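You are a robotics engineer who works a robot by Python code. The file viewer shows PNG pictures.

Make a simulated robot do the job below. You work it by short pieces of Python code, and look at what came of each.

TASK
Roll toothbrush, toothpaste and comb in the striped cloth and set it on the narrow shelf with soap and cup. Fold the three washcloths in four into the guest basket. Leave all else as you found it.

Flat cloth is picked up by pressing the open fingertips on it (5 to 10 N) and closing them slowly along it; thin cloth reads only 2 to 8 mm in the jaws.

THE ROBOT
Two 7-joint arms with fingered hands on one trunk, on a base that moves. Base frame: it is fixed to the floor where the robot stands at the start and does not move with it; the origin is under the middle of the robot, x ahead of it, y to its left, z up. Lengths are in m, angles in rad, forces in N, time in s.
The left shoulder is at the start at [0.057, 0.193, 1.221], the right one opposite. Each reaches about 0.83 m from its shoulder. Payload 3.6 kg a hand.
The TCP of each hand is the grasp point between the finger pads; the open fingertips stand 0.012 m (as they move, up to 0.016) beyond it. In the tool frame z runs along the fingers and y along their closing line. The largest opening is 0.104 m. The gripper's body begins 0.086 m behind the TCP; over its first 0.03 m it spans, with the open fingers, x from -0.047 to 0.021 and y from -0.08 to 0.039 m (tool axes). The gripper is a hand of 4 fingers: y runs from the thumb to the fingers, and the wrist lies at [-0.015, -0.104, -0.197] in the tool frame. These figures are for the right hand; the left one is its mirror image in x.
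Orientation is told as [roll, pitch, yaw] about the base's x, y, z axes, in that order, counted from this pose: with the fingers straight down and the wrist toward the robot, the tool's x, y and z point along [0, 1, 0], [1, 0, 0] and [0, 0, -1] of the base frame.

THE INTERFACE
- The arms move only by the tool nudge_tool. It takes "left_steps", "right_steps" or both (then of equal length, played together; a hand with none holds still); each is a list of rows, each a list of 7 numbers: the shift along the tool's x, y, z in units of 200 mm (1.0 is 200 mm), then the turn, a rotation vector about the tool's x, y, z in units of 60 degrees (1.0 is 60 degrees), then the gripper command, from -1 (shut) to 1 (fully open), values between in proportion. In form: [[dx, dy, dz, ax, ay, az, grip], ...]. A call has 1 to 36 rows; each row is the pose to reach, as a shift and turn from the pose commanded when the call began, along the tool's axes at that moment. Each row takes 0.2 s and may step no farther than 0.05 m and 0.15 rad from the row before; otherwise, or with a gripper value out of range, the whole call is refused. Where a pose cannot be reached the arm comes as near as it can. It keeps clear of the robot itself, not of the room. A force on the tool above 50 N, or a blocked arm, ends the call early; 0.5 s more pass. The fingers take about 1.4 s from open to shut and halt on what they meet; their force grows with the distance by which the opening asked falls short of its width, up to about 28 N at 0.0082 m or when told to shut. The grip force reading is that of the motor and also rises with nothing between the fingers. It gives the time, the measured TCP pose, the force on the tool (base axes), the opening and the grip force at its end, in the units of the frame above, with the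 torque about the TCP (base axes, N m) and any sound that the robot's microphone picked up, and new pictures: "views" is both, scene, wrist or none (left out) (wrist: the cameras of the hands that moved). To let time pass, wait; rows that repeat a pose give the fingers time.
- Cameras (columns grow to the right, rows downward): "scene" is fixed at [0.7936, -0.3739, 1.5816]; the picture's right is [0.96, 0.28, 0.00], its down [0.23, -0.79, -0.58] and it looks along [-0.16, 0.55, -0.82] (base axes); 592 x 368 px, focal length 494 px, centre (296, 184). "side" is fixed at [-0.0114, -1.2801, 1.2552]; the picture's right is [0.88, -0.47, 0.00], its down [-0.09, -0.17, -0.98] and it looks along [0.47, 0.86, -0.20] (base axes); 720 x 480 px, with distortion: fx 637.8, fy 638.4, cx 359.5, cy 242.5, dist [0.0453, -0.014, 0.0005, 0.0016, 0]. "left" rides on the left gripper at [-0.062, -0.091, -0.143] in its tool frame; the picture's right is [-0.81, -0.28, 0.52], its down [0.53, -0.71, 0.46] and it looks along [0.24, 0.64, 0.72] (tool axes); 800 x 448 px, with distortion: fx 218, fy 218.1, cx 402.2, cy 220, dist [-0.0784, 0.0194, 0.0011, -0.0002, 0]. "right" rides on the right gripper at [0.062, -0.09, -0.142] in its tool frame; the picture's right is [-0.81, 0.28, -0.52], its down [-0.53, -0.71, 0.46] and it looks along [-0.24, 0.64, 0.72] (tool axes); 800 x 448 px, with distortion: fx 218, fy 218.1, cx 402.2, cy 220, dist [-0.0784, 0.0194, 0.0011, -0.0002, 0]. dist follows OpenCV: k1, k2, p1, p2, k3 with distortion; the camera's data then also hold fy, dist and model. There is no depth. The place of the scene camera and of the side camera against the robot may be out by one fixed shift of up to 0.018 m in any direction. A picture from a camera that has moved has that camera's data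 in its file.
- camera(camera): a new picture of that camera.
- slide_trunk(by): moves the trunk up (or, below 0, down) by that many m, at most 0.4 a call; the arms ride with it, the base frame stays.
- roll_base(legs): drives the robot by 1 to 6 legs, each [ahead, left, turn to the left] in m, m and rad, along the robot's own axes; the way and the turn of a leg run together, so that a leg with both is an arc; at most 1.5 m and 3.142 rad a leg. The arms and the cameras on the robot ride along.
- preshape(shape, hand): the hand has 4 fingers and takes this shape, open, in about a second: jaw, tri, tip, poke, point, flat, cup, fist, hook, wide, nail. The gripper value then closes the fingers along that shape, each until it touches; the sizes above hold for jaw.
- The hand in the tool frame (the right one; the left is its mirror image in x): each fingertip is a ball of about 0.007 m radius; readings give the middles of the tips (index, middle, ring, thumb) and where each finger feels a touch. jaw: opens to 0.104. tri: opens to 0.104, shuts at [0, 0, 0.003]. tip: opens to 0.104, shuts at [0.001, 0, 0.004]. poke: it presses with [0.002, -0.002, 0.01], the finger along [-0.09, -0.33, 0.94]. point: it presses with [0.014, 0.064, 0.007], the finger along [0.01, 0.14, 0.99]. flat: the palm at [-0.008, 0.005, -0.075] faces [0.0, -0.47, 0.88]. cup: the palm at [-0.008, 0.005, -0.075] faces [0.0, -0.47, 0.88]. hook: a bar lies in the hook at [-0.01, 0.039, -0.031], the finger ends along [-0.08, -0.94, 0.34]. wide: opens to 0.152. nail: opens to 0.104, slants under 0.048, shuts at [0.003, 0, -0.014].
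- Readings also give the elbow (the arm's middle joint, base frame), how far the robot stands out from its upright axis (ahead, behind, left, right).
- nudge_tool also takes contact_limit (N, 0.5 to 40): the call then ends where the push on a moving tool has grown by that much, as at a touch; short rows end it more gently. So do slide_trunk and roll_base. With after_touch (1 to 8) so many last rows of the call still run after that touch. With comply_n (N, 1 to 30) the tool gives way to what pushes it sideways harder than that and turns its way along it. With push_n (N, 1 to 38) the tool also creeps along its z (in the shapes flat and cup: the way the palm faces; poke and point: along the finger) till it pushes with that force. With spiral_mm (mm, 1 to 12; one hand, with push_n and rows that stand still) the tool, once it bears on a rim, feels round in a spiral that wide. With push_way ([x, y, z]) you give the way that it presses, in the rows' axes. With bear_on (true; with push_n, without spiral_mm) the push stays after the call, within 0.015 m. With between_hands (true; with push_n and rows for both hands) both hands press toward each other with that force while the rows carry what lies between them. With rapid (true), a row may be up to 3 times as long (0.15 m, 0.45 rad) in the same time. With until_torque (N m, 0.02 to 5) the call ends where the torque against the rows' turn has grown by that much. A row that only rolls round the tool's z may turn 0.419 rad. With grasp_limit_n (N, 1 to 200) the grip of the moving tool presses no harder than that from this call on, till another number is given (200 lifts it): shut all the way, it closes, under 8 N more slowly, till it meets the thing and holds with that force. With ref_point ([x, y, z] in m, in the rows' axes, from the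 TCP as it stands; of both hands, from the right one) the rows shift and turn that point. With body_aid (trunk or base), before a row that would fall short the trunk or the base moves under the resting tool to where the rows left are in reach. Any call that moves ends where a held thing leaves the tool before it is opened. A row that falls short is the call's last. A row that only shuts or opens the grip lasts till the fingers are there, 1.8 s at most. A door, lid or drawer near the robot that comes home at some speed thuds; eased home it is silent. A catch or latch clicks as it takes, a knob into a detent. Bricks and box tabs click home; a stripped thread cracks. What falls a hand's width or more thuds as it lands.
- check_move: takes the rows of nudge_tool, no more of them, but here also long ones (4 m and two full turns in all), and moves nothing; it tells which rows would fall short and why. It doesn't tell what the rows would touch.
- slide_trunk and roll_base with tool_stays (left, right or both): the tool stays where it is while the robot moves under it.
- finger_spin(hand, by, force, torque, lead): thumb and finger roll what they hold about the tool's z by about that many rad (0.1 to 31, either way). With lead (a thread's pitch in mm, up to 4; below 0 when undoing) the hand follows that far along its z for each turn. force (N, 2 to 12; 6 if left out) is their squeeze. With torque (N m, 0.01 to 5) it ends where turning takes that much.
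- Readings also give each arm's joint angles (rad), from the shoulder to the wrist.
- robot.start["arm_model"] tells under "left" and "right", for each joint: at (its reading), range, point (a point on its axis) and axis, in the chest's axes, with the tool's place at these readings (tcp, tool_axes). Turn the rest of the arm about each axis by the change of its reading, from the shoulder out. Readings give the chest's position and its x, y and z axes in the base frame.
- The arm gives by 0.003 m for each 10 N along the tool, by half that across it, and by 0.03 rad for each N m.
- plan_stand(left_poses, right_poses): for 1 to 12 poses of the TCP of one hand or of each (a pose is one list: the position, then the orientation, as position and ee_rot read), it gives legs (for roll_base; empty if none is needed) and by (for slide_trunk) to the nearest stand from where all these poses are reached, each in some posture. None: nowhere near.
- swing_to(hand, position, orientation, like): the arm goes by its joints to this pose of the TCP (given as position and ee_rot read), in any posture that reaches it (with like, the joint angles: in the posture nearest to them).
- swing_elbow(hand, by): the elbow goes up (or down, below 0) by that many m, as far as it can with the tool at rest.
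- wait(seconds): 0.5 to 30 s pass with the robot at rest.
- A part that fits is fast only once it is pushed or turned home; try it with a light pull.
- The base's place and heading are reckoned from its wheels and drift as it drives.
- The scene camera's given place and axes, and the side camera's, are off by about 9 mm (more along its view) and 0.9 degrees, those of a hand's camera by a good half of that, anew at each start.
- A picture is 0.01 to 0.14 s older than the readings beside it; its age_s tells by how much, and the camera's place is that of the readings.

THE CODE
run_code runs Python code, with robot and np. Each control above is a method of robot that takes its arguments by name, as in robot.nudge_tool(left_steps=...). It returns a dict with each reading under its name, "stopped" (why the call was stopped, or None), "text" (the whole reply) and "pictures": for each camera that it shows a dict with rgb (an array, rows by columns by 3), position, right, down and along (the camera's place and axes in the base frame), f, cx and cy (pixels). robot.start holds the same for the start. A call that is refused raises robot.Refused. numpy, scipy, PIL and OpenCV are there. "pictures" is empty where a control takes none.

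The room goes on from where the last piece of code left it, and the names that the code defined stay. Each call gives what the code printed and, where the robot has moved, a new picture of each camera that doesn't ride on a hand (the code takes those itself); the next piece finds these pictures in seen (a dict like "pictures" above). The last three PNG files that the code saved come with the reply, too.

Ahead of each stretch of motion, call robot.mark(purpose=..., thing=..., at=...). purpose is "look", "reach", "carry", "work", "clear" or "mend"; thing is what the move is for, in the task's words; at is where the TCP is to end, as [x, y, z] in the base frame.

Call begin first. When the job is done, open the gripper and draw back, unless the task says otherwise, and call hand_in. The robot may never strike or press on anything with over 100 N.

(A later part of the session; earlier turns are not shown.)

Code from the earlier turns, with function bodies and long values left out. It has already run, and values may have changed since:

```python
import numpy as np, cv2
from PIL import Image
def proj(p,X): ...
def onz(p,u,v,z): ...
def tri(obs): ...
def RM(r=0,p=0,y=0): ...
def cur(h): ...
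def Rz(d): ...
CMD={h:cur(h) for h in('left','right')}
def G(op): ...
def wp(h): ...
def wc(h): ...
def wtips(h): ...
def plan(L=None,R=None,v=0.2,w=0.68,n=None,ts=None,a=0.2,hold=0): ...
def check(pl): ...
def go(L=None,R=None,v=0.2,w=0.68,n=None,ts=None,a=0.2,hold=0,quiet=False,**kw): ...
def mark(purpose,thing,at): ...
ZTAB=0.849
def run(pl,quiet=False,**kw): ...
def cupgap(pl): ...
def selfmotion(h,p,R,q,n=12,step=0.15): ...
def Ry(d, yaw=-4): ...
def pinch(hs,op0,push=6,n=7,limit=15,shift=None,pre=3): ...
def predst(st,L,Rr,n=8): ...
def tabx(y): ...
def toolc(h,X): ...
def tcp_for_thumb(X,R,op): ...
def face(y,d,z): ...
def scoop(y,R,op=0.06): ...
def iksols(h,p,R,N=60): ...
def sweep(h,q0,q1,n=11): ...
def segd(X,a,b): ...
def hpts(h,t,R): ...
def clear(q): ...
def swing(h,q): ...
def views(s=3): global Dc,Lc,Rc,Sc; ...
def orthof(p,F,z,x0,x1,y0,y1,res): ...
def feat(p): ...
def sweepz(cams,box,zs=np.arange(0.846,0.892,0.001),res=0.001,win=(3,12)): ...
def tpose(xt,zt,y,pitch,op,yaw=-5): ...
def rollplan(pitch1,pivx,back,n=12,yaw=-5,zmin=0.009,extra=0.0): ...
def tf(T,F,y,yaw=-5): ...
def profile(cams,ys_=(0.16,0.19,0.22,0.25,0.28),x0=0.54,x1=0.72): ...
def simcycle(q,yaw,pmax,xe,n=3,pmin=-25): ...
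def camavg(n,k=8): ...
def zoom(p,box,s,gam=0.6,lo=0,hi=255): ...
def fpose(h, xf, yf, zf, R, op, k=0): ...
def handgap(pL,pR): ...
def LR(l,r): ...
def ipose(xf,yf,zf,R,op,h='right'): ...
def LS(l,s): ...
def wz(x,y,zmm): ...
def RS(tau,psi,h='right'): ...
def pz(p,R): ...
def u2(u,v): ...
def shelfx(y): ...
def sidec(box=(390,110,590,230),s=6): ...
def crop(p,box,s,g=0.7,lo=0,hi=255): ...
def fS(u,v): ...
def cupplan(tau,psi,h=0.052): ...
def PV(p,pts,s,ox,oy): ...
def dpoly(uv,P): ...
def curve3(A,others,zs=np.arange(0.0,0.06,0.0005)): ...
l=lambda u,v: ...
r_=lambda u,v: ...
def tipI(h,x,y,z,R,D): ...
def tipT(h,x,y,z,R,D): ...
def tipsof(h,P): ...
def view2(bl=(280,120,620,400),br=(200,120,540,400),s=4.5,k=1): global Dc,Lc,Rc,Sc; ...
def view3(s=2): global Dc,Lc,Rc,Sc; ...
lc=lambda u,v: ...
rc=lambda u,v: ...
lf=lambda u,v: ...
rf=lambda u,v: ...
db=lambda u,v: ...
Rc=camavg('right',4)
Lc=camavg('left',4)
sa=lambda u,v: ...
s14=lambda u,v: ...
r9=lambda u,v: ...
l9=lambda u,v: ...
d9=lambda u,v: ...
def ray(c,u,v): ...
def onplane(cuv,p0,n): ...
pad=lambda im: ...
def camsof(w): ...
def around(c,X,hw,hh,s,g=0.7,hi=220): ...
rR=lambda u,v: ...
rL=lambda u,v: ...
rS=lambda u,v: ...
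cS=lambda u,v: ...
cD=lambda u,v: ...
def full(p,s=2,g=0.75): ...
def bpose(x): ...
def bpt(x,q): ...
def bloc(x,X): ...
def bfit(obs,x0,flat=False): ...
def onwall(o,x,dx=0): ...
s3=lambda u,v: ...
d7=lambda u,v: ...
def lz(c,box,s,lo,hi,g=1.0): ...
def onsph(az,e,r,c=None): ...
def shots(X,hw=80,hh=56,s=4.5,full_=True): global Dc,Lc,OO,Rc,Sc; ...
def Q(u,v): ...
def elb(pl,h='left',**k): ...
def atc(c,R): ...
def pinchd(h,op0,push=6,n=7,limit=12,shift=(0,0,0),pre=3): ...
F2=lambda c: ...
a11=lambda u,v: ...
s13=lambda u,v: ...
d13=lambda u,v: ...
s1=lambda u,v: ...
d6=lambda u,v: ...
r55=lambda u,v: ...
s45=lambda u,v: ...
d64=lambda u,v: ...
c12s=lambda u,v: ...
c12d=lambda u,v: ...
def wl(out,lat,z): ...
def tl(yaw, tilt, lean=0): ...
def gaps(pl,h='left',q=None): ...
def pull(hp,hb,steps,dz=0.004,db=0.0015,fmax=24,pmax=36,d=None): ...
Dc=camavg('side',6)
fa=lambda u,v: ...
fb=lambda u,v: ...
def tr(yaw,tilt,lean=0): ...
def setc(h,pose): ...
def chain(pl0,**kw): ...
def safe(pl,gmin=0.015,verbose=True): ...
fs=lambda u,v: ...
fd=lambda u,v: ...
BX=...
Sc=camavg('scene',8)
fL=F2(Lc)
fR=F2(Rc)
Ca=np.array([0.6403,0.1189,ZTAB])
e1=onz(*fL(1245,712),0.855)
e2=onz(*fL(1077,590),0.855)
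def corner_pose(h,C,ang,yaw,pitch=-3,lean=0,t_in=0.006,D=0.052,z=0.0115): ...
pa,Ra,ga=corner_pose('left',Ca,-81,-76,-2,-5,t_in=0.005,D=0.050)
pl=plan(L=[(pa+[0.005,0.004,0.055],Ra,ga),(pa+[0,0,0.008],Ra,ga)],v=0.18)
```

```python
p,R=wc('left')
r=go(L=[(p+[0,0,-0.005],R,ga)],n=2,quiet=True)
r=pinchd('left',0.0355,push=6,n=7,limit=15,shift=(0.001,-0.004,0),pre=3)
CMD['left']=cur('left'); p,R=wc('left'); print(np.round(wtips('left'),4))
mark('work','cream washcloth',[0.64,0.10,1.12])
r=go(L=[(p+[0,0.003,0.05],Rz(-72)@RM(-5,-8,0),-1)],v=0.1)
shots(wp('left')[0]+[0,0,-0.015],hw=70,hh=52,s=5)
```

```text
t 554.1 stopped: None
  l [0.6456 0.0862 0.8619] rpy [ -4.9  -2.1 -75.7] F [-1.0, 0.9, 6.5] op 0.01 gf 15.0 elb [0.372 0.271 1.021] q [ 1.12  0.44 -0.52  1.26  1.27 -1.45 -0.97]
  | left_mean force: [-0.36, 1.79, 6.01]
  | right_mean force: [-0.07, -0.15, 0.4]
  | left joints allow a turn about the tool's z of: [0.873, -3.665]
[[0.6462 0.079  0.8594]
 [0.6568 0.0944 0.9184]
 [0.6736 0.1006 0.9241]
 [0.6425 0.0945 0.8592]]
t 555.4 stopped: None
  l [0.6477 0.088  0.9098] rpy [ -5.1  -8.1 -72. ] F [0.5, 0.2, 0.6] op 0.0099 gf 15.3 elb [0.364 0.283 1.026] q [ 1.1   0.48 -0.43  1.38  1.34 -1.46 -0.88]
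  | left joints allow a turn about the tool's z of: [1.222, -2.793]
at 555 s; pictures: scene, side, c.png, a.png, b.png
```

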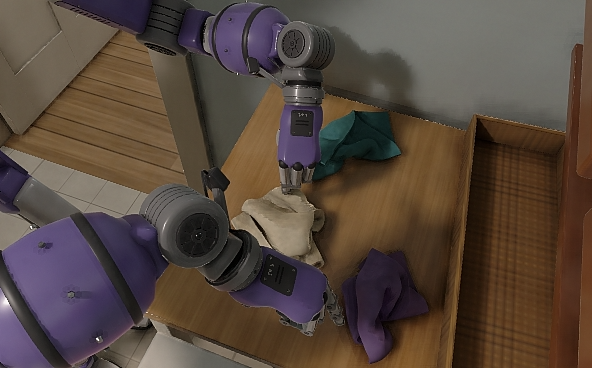

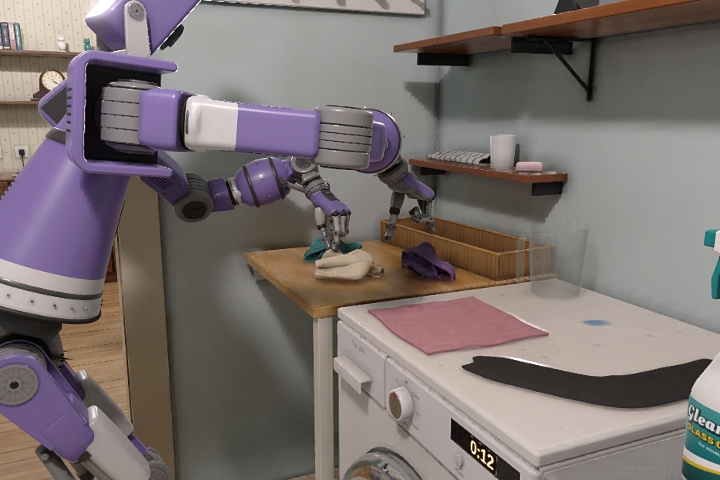

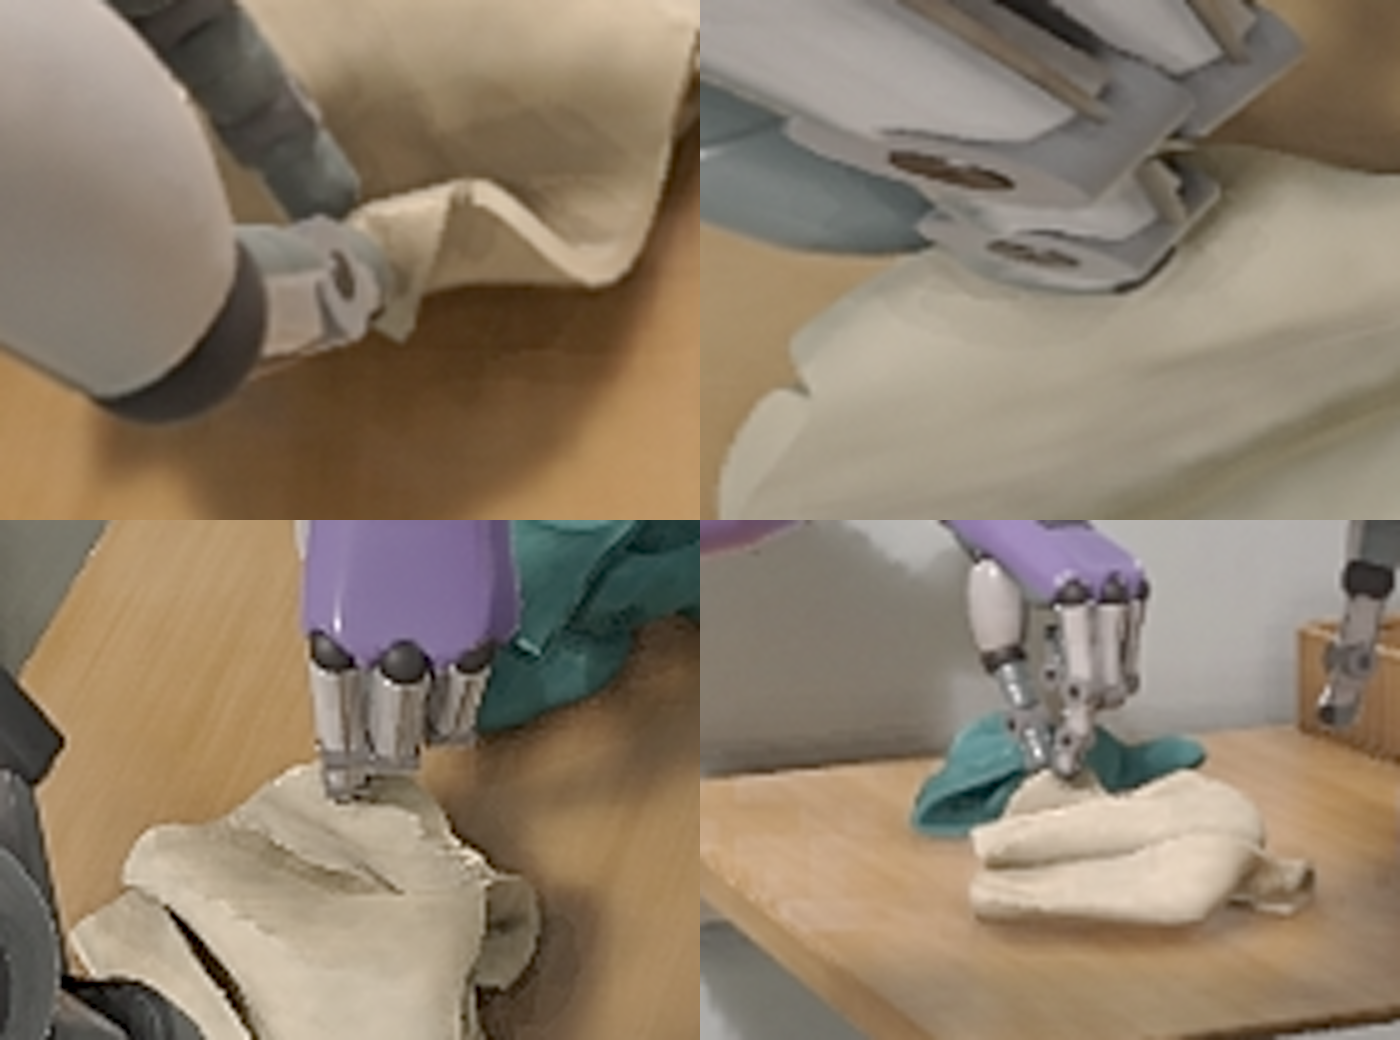

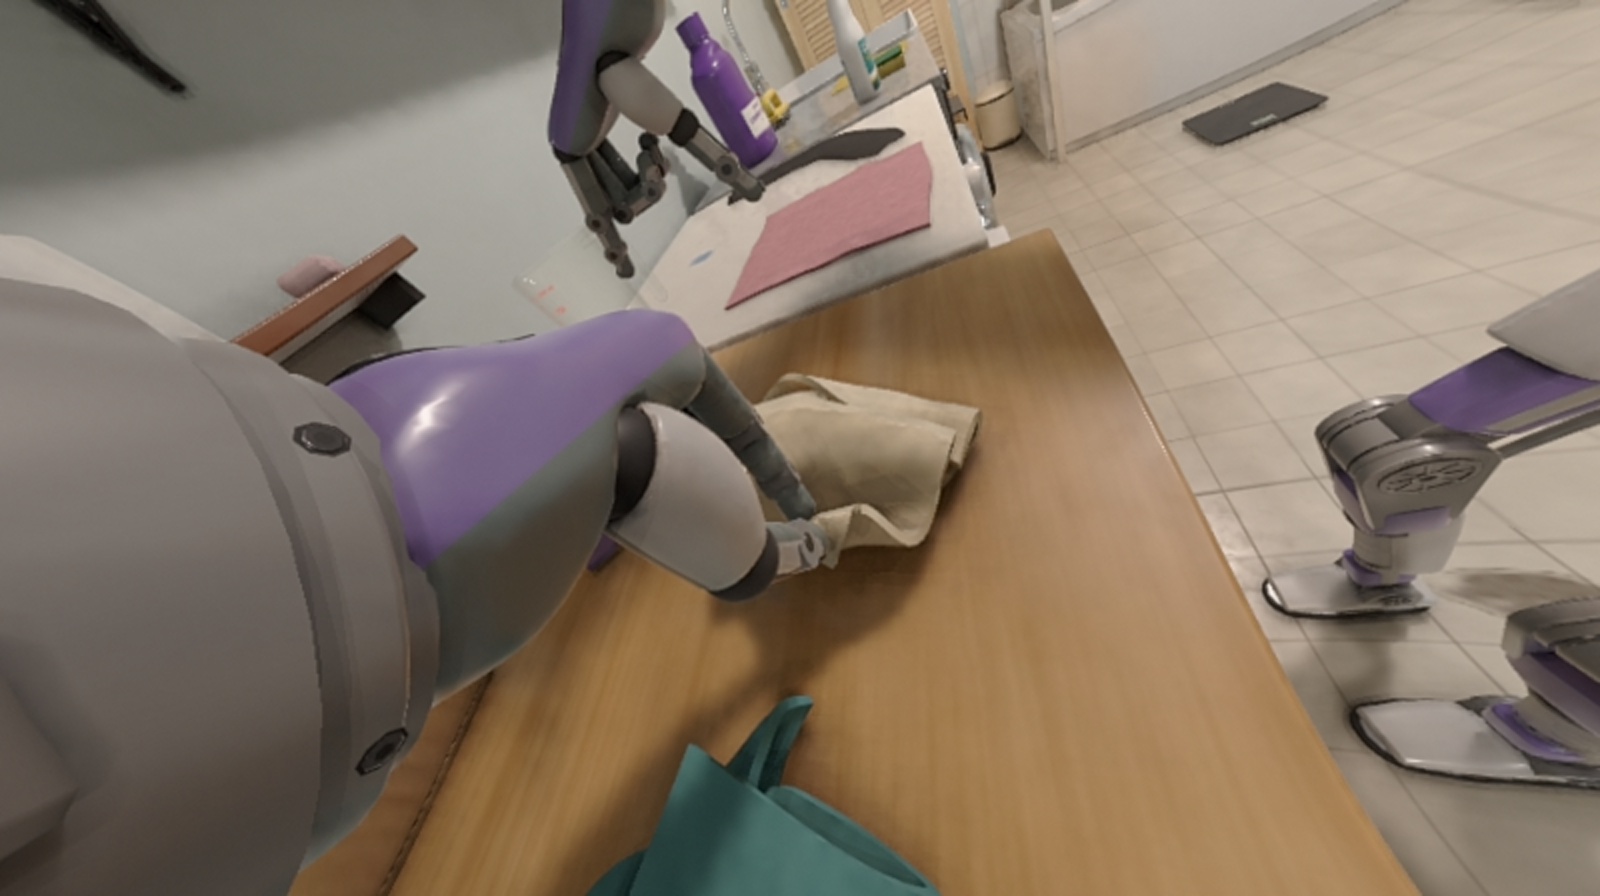

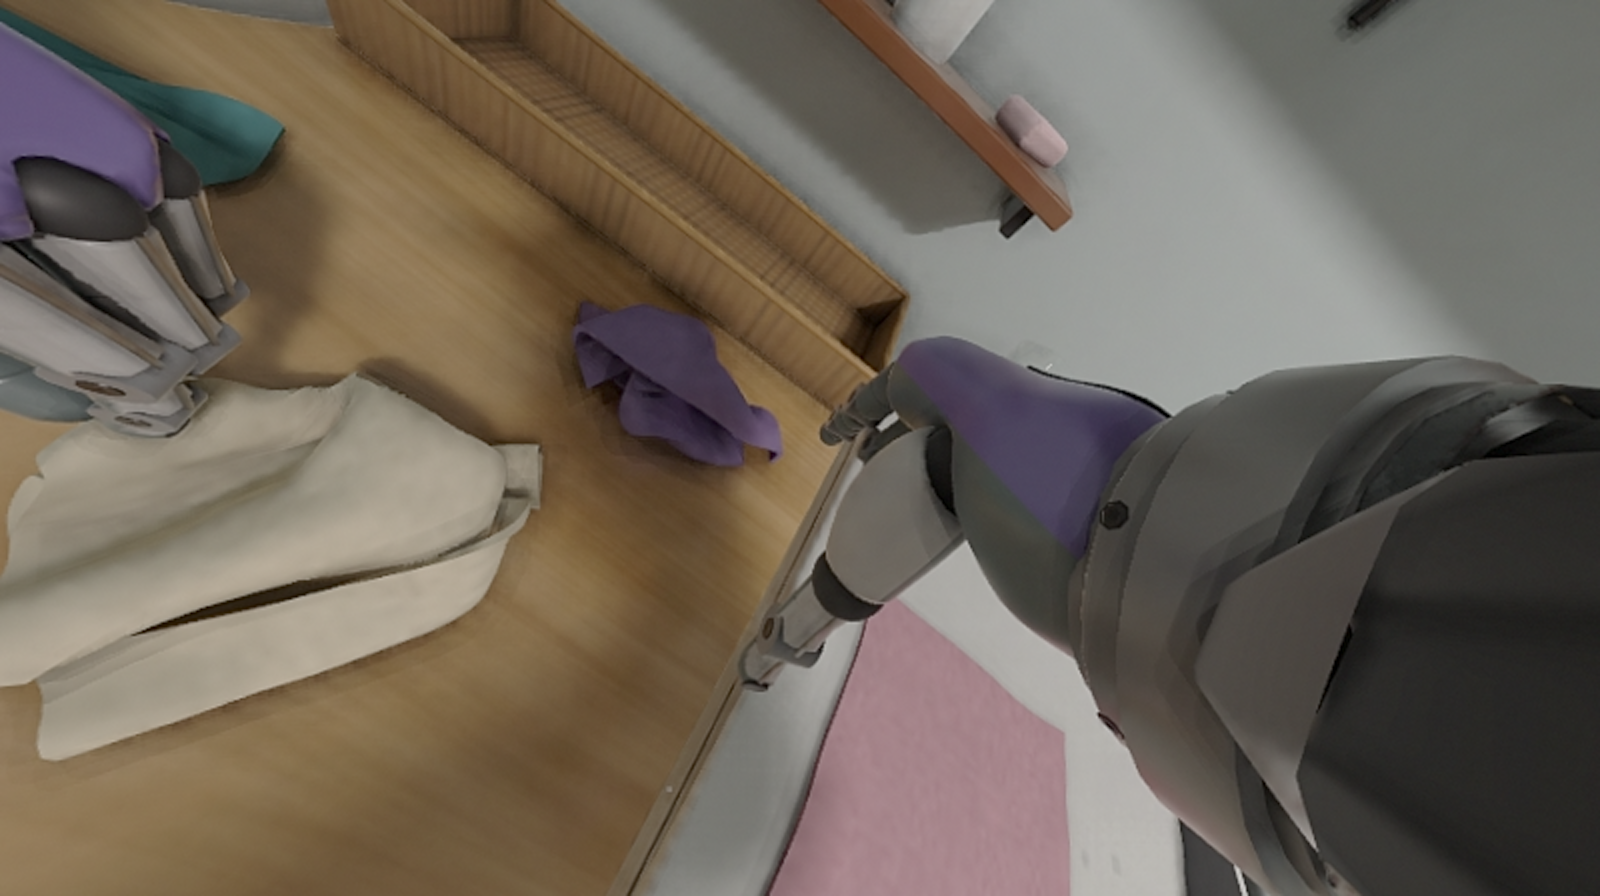

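```python
p,R=wc('left')
pl=plan(L=[(np.array([0.645,0.095,1.0]),Rz(-55)@RM(-8,-18,0),-1),(np.array([0.635,0.10,1.13]),Rz(-22)@RM(-15,-32,0),-1)],R=[(np.array([0.64,-0.15,0.99]),RM(40,0,5),G(0.06))],v=0.15)
if safe(pl):
    r=run(pl)
    shots(np.array([0.63,0.08,1.0]),hw=70,hh=70,s=4)
```

```text
rows 10 handgap mm [161 168 172 181 194 208 222 240 255 260]
  left err 0.0001 q4 1.40..2.16 q6 -1.45..-1.25 elbow end [0.32  0.321 1.013] zmin 1.013 wall gap elbow 0.006 wrist 0.066
  right err 0.0002 q4 1.57..1.89 q6 -1.11..-0.57 elbow end [ 0.335 -0.491  1.163] zmin 1.163 
  safe: False
at 555 s; pictures: none, as the robot has not moved
```

```python
pl=plan(L=[(np.array([0.65,0.08,1.0]),Rz(-52)@RM(-3,-16,0),-1),(np.array([0.645,0.075,1.13]),Rz(-20)@RM(-5,-30,0),-1)],R=[(np.array([0.65,-0.16,0.99]),RM(40,0,5),G(0.06))],v=0.15)
if safe(pl):
    r=run(pl)
    shots(np.array([0.64,0.06,1.0]),hw=70,hh=70,s=4)
```

```text
rows 10 handgap mm [160 164 167 172 182 195 209 227 243 248]
  left err 0.0002 q4 1.41..2.22 q6 -1.45..-1.30 elbow end [0.351 0.293 1.019] zmin 1.016 wall gap elbow 0.020 wrist 0.091
  right err 0.0002 q4 1.57..1.84 q6 -1.11..-0.57 elbow end [ 0.336 -0.49   1.164] zmin 1.164 
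  safe: True
t 557.9 stopped: None
  l [0.6428 0.0749 1.1311] rpy [ -5.4 -29.7 -20.2] F [-0.4, 0.0, -0.2] op 0.0071 gf 15.2 elb [0.351 0.29  1.018] q [ 1.05  0.48 -0.23  2.22  0.66 -1.44  0.35]
  r [ 0.6506 -0.1599  0.9883] rpy [40.   0.1  4.9] F [0.7, 0.0, -0.5] op 0.0638 gf 7.6 elb [ 0.335 -0.491  1.164] q [ 1.61  1.05 -1.39  1.84  1.35 -0.57  0.96]
  | left joints allow a turn about the tool's z of: [3.665, -0.873]
  | right joints allow a turn about the tool's z of: [2.967, -0.175]
at 559 s; pictures: scene, side, c.png, a.png, b.png
```

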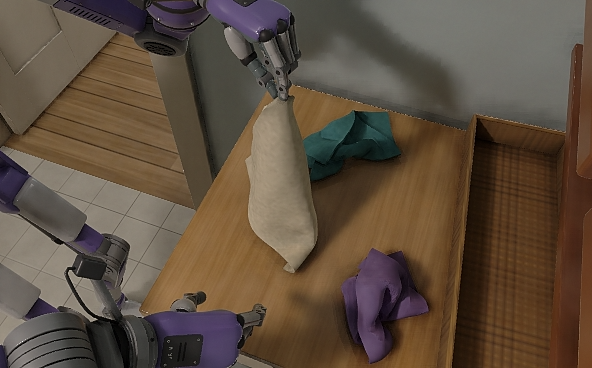

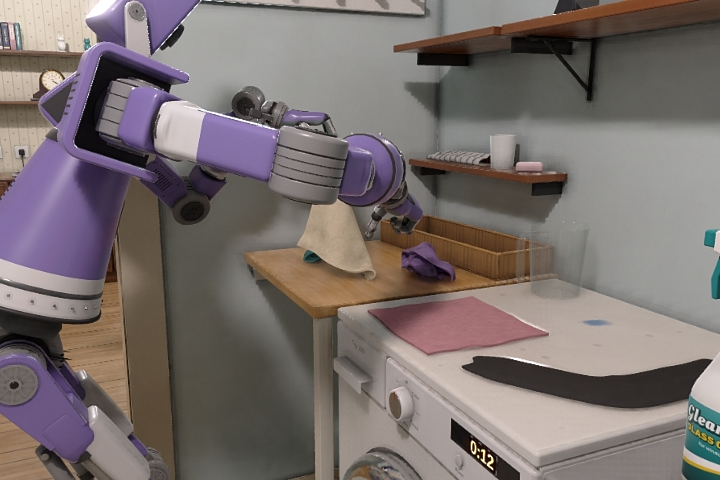

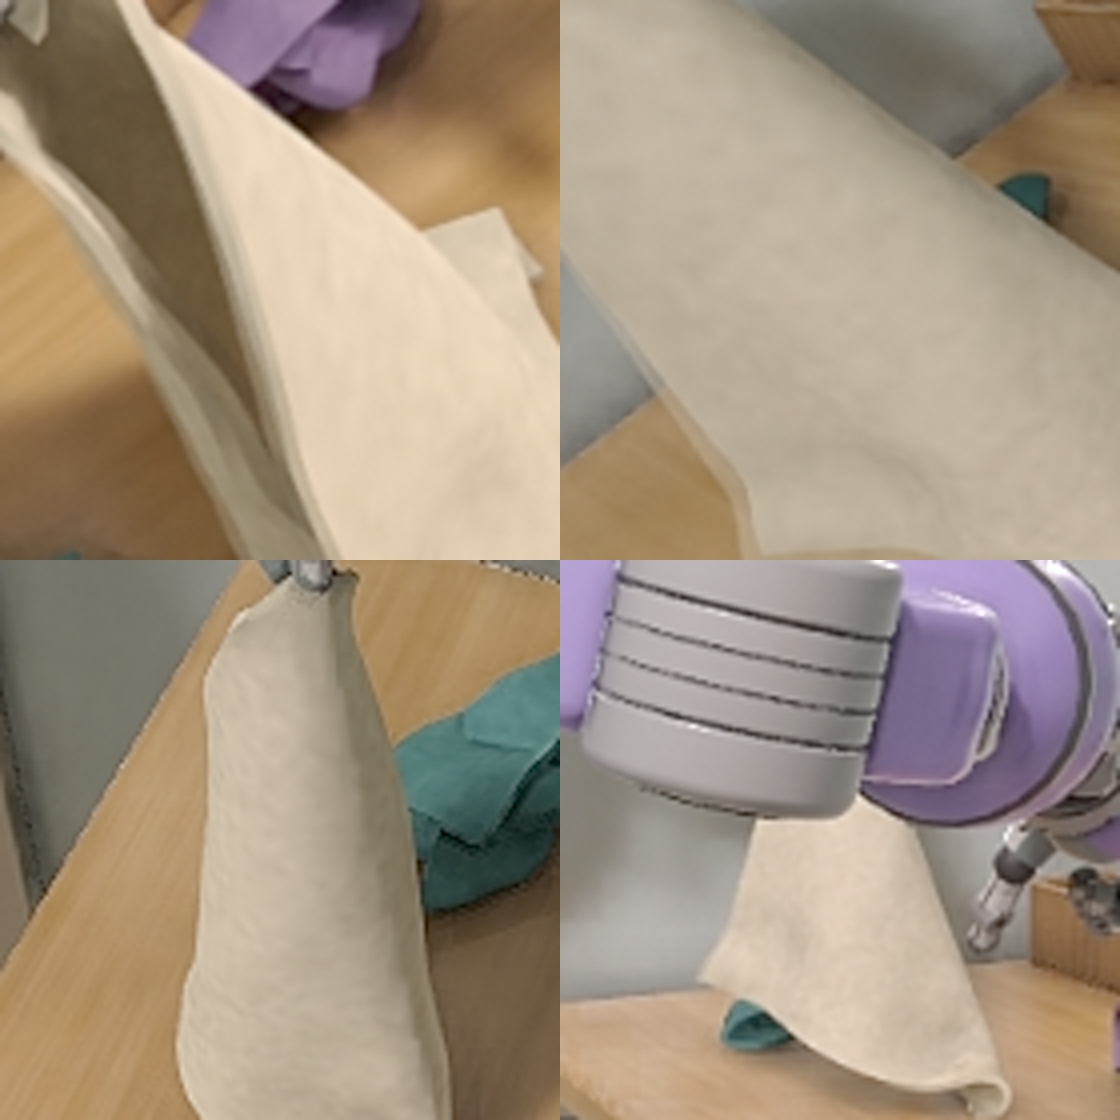

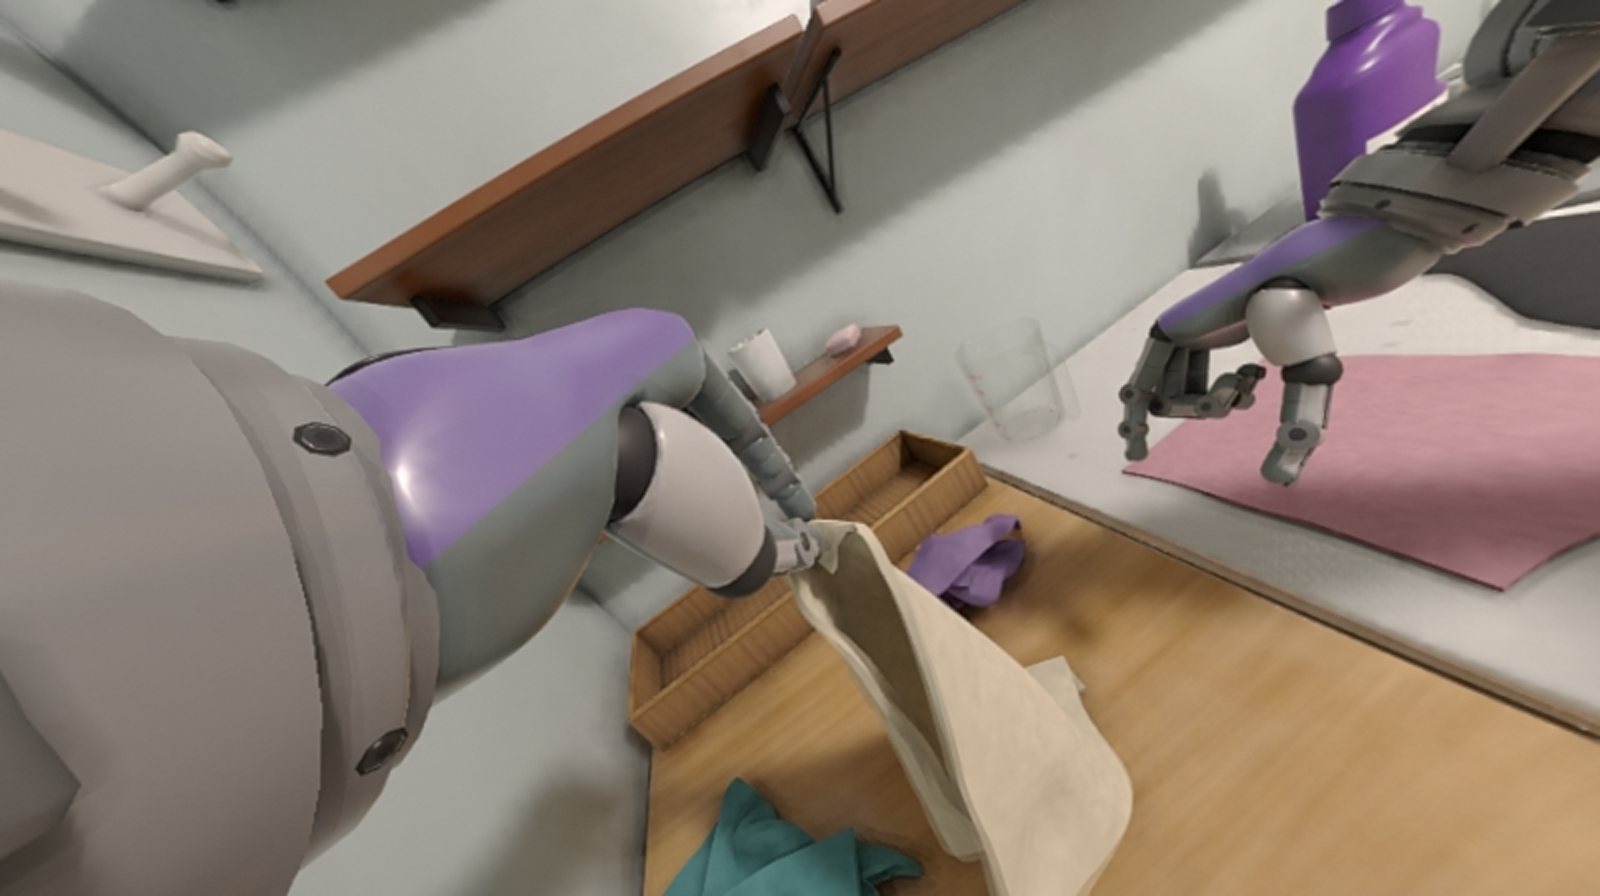

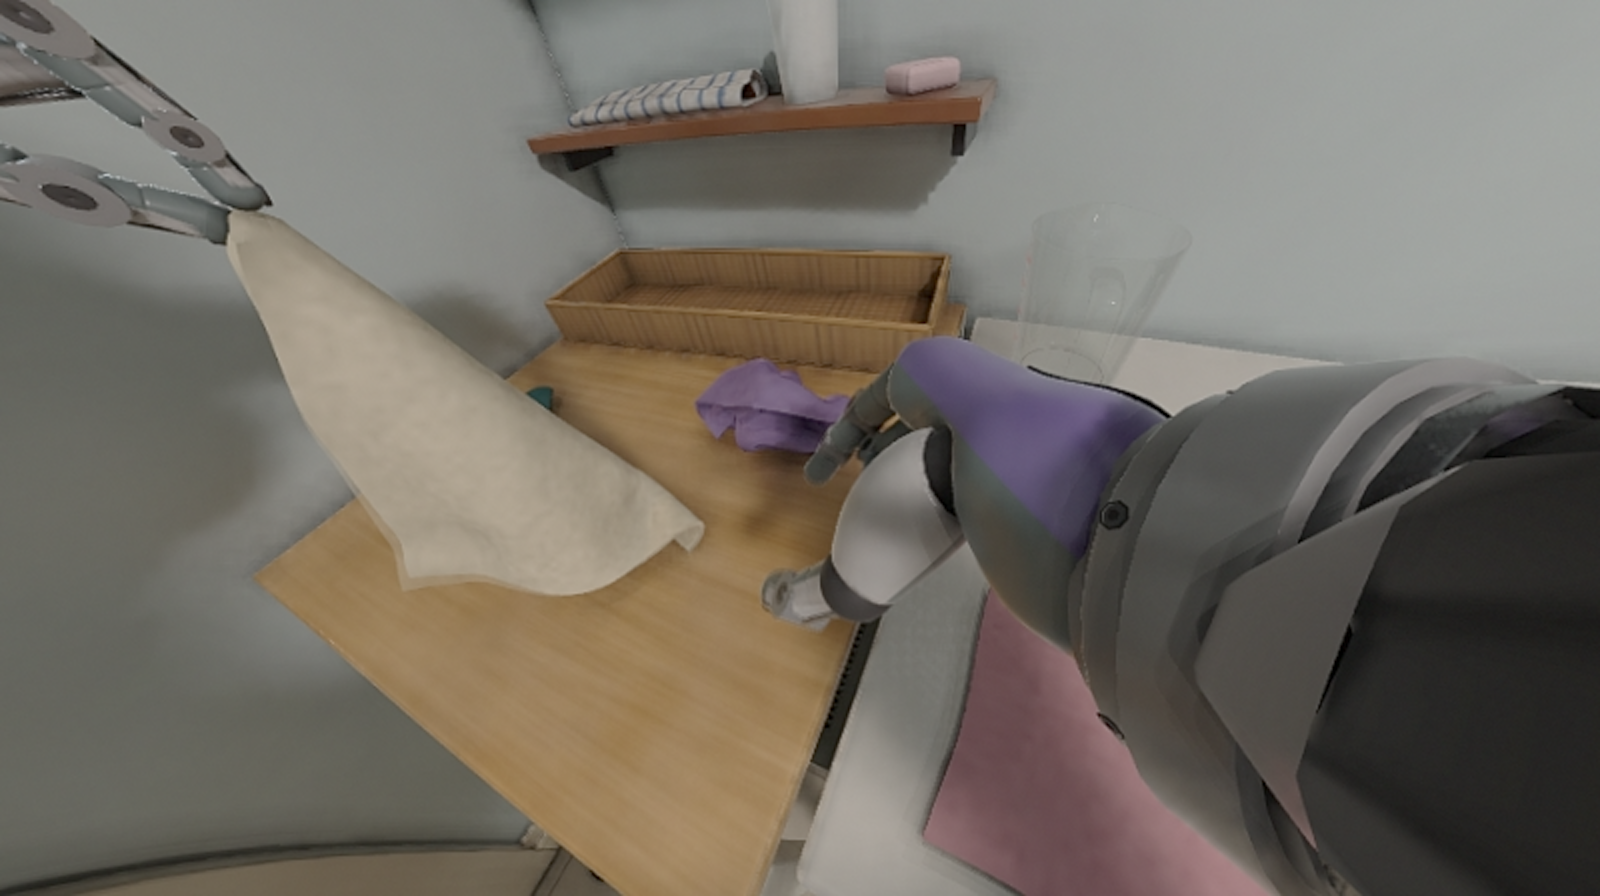

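```python
fL=F2(Lc); fR=F2(Rc)
Image.fromarray(np.hstack([lz(Sc,(230,80,330,280),5,0,220,0.9),lz(Dc,(285,190,385,290),10,0,255,0.9)])).save('a.png')
cB=tri([fR(405,589),Q(700,976)]); print(cB, proj(Sc,np.array([cB[0]])), proj(Lc,np.array([cB[0]]))*2)
print('tip c',tri([fR(700,545),Q(1008,1105),(Sc,293,272)]))
print('pinch',wp('left')[0])
```

```text
(array([0.56850685, 0.10810574, 0.91890548]), [1.2, 1.2]) [[245.73273373 161.6524031 ]] [[1055.08732394 1011.48556173]]
tip c (array([ 0.69315119, -0.03610611,  0.85668395]), [4.9, 3.1, 2.4])
pinch [0.64278321 0.07492899 1.1311    ]
at 559 s; pictures: a.png
```

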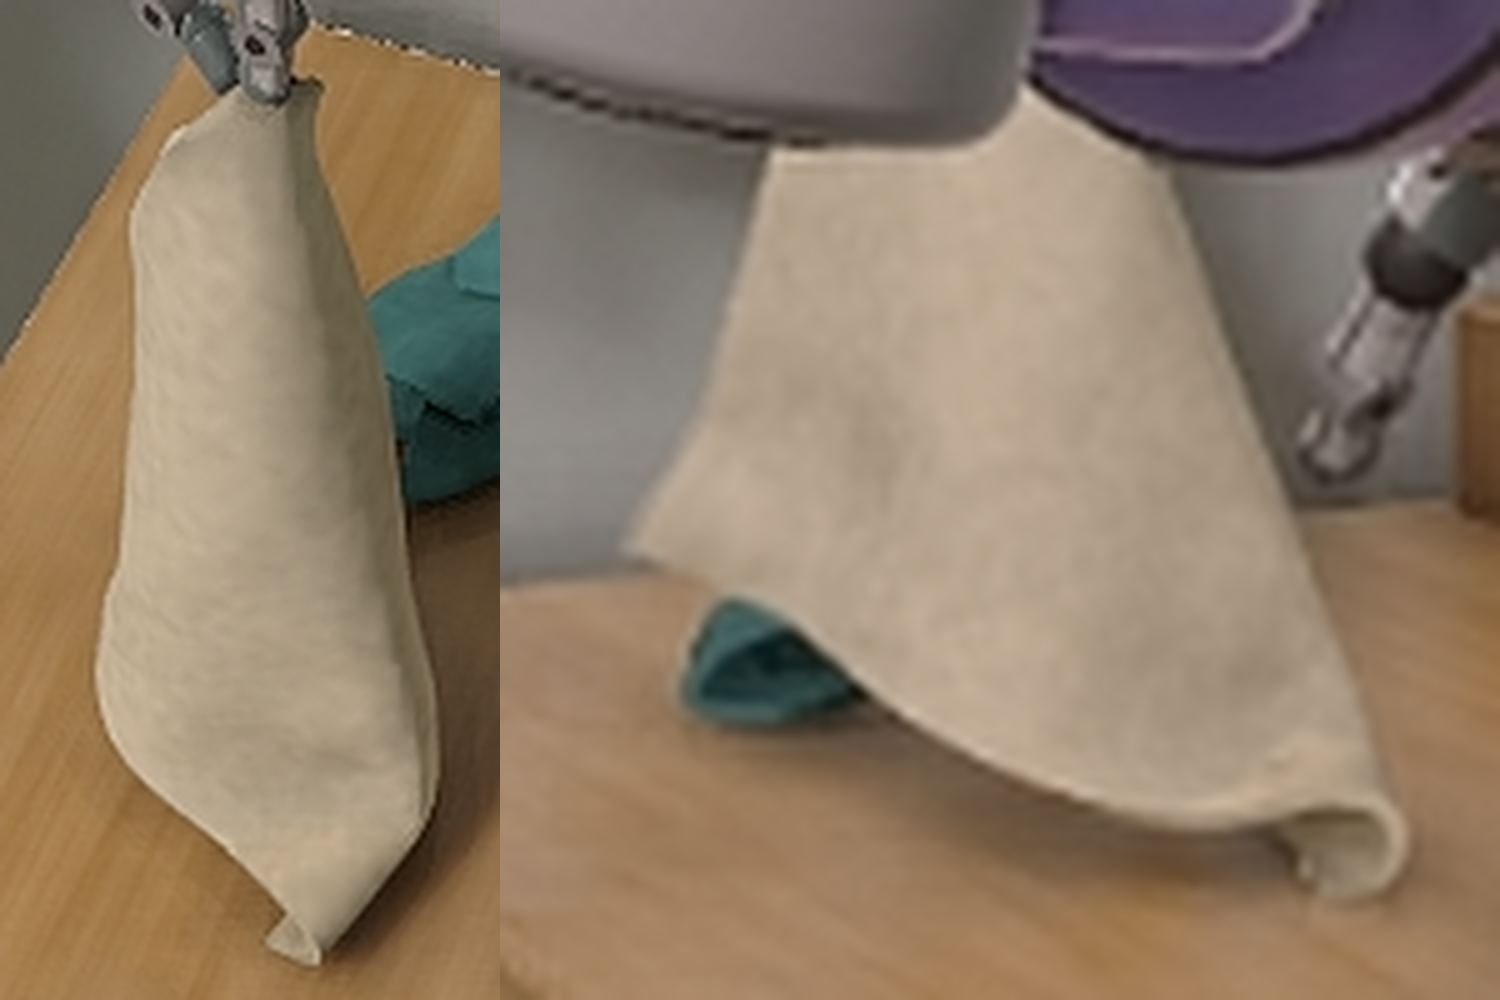

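```python
RRp=Rz(-35)@RM(58,0,0)
for yaw,pit,ro in[(50,-30,-5),(50,-20,-15),(45,-35,-20)]:
    RLp=Rz(yaw)@RM(ro,pit,0)
    pl=plan(L=[(np.array([0.655,0.085,1.16]),RLp,-1)],R=[(np.array([0.545,-0.075,0.975]),RRp,G(0.05))],v=0.15); safe(pl)
check(pl)
```

```text
rows 12 handgap mm [247 228 199 171 146 127 117 116 113 109 112 114]
  left err 0.0001 q4 1.89..2.29 q6 -2.01..-1.45 elbow end [0.405 0.084 1.036] zmin 1.016 wall gap elbow 0.040 wrist 0.159
  right err 0.0001 q4 1.86..2.45 q6 -1.33..-0.55 elbow end [ 0.296 -0.438  1.023] zmin 1.023 
  safe: False
rows 11 handgap mm [247 227 199 175 155 143 140 148 142 143 144]
  left err 0.0001 q4 1.98..2.28 q6 -2.01..-1.46 elbow end [0.402 0.074 1.037] zmin 1.016 wall gap elbow 0.040 wrist 0.159
  right err 0.0001 q4 1.86..2.45 q6 -1.33..-0.55 elbow end [ 0.297 -0.438  1.023] zmin 1.023 
  safe: False
rows 10 handgap mm [246 223 193 165 141 123 115 109  97  94]
  left err 0.0002 q4 2.16..2.32 q6 -1.95..-1.45 elbow end [0.4   0.178 1.021] zmin 1.006 wall gap elbow 0.040 wrist 0.159
  right err 0.0001 q4 1.87..2.45 q6 -1.33..-0.55 elbow end [ 0.297 -0.438  1.024] zmin 1.024 
  safe: False
check 10 rows: every row is in reach
at 562 s; pictures: scene, side
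```

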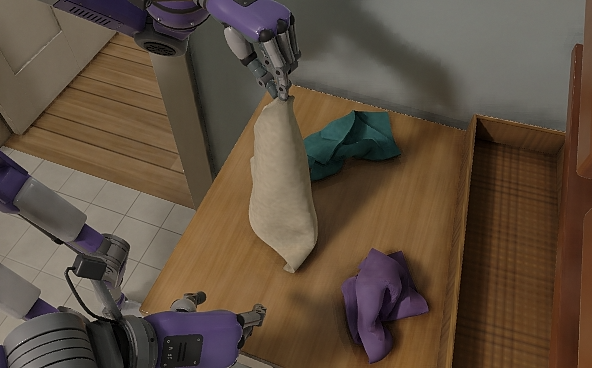

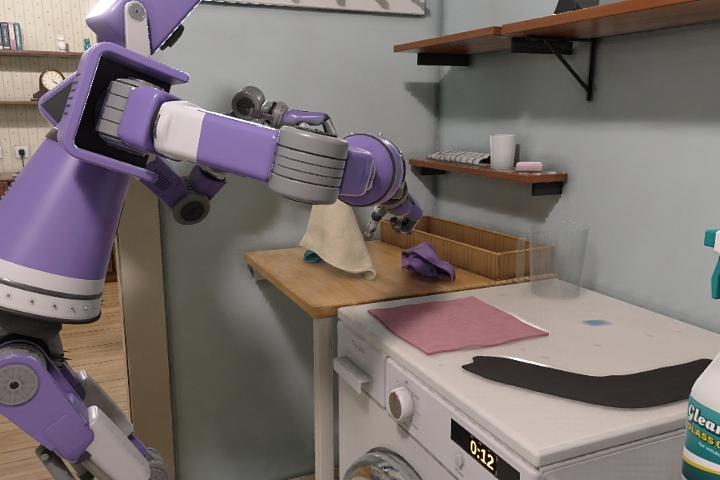

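```python
for yaw,pit,ro in[(45,-50,-5),(45,-35,-40),(50,-20,-50),(40,-40,-25),(35,-45,-10)]:
    RLp=Rz(yaw)@RM(ro,pit,0)
    pl=plan(L=[(np.array([0.70,0.095,1.155]),RLp,-1)],R=[(np.array([0.595,-0.06,0.975]),RRp,G(0.05))],v=0.15); print(yaw,pit,ro,RLp[:,1].round(2),RLp[:,2].round(2)); safe(pl)
```

```text
45 -50 -5 [0.45 0.45 0.77] [ 0.6   0.48 -0.64]
rows 11 handgap mm [246 223 188 154 122  94  76  66  40  31  30]
  left err 0.0000 q4 1.85..2.28 q6 -1.81..-1.45 elbow end [0.406 0.163 1.026] zmin 1.007 wall gap elbow 0.040 wrist 0.160
  right err 0.0002 q4 1.86..2.28 q6 -1.27..-0.55 elbow end [ 0.324 -0.417  1.023] zmin 1.023 
  safe: True
45 -35 -40 [0.58 0.58 0.57] [ 0.77 -0.14 -0.63]
rows 9 handgap mm [246 223 196 170 147 128 117 107 100]
  left err 0.0002 q4 2.17..2.27 q6 -1.43..-1.42 elbow end [0.349 0.167 0.972] zmin 0.972 wall gap elbow 0.041 wrist 0.157
  right err 0.0002 q4 1.86..2.28 q6 -1.27..-0.55 elbow end [ 0.325 -0.417  1.024] zmin 1.024 
  safe: True
50 -20 -50 [0.6  0.72 0.34] [ 0.73 -0.32 -0.6 ]
rows 11 handgap mm [249 235 215 196 180 166 156 150 142 128 124]
  left err 0.0002 q4 2.17..2.26 q6 -1.51..-1.43 elbow end [0.357 0.154 0.977] zmin 0.976 wall gap elbow 0.040 wrist 0.156
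  right err 0.0002 q4 1.86..2.28 q6 -1.27..-0.55 elbow end [ 0.324 -0.417  1.023] zmin 1.023 
  safe: True
40 -40 -25 [0.59 0.49 0.64] [ 0.72  0.05 -0.69]
rows 9 handgap mm [245 219 188 158 132 112 101  91  84]
  left err 0.0000 q4 2.12..2.27 q6 -1.57..-1.44 elbow end [0.373 0.182 0.993] zmin 0.991 wall gap elbow 0.041 wrist 0.158
  right err 0.0002 q4 1.86..2.28 q6 -1.27..-0.55 elbow end [ 0.325 -0.417  1.024] zmin 1.024 
  safe: True
35 -45 -10 [0.58 0.41 0.71] [ 0.67  0.26 -0.7 ]
rows 9 handgap mm [244 215 179 145 115  93  84  68  62]
  left err 0.0000 q4 2.04..2.27 q6 -1.67..-1.44 elbow end [0.39  0.187 1.011] zmin 1.004 wall gap elbow 0.041 wrist 0.160
  right err 0.0002 q4 1.86..2.28 q6 -1.27..-0.55 elbow end [ 0.325 -0.417  1.024] zmin 1.024 
  safe: True
at 562 s; pictures: none, as the robot has not moved
```

```python
RLp=Rz(48)@RM(-22,-36,0)
pl=plan(L=[(np.array([0.70,0.095,1.16]),RLp,-1)],R=[(np.array([0.59,-0.075,0.975]),RRp,G(0.05))],v=0.13,w=0.6)
mark('reach','cream washcloth',[0.645,0.04,0.96])
if safe(pl):
    r=run(pl)
    shots(np.array([0.65,0.05,0.98]),hw=70,hh=70,s=4)
```

```text
rows 11 handgap mm [247 229 202 176 153 133 121 116 105  94  92]
  left err 0.0001 q4 2.00..2.27 q6 -1.79..-1.44 elbow end [0.402 0.17  1.023] zmin 1.006 wall gap elbow 0.040 wrist 0.158
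  right err 0.0002 q4 1.86..2.31 q6 -1.24..-0.55 elbow end [ 0.314 -0.431  1.029] zmin 1.029 
  safe: True
t 565.1 stopped: None
  l [0.7009 0.0955 1.1581] rpy [-21.9 -35.9  47.7] F [0.1, -0.3, 0.6] op 0.0063 gf 15.4 elb [0.401 0.175 1.025] q [ 1.21  0.13 -0.58  2.   -0.58 -1.8   1.  ]
  r [ 0.5887 -0.0752  0.9748] rpy [ 57.9  -0.1 -35. ] F [0.4, 1.8, -1.0] op 0.0502 gf 0.0 elb [ 0.312 -0.431  1.025] q [ 0.99  0.76 -1.13  2.31 -0.15 -1.24  2.38]
  | left joints allow a turn about the tool's z of: [4.887, -1.047]
  | right joints allow a turn about the tool's z of: [1.571, -1.222]
at 566 s; pictures: scene, side, c.png, a.png, b.png
```

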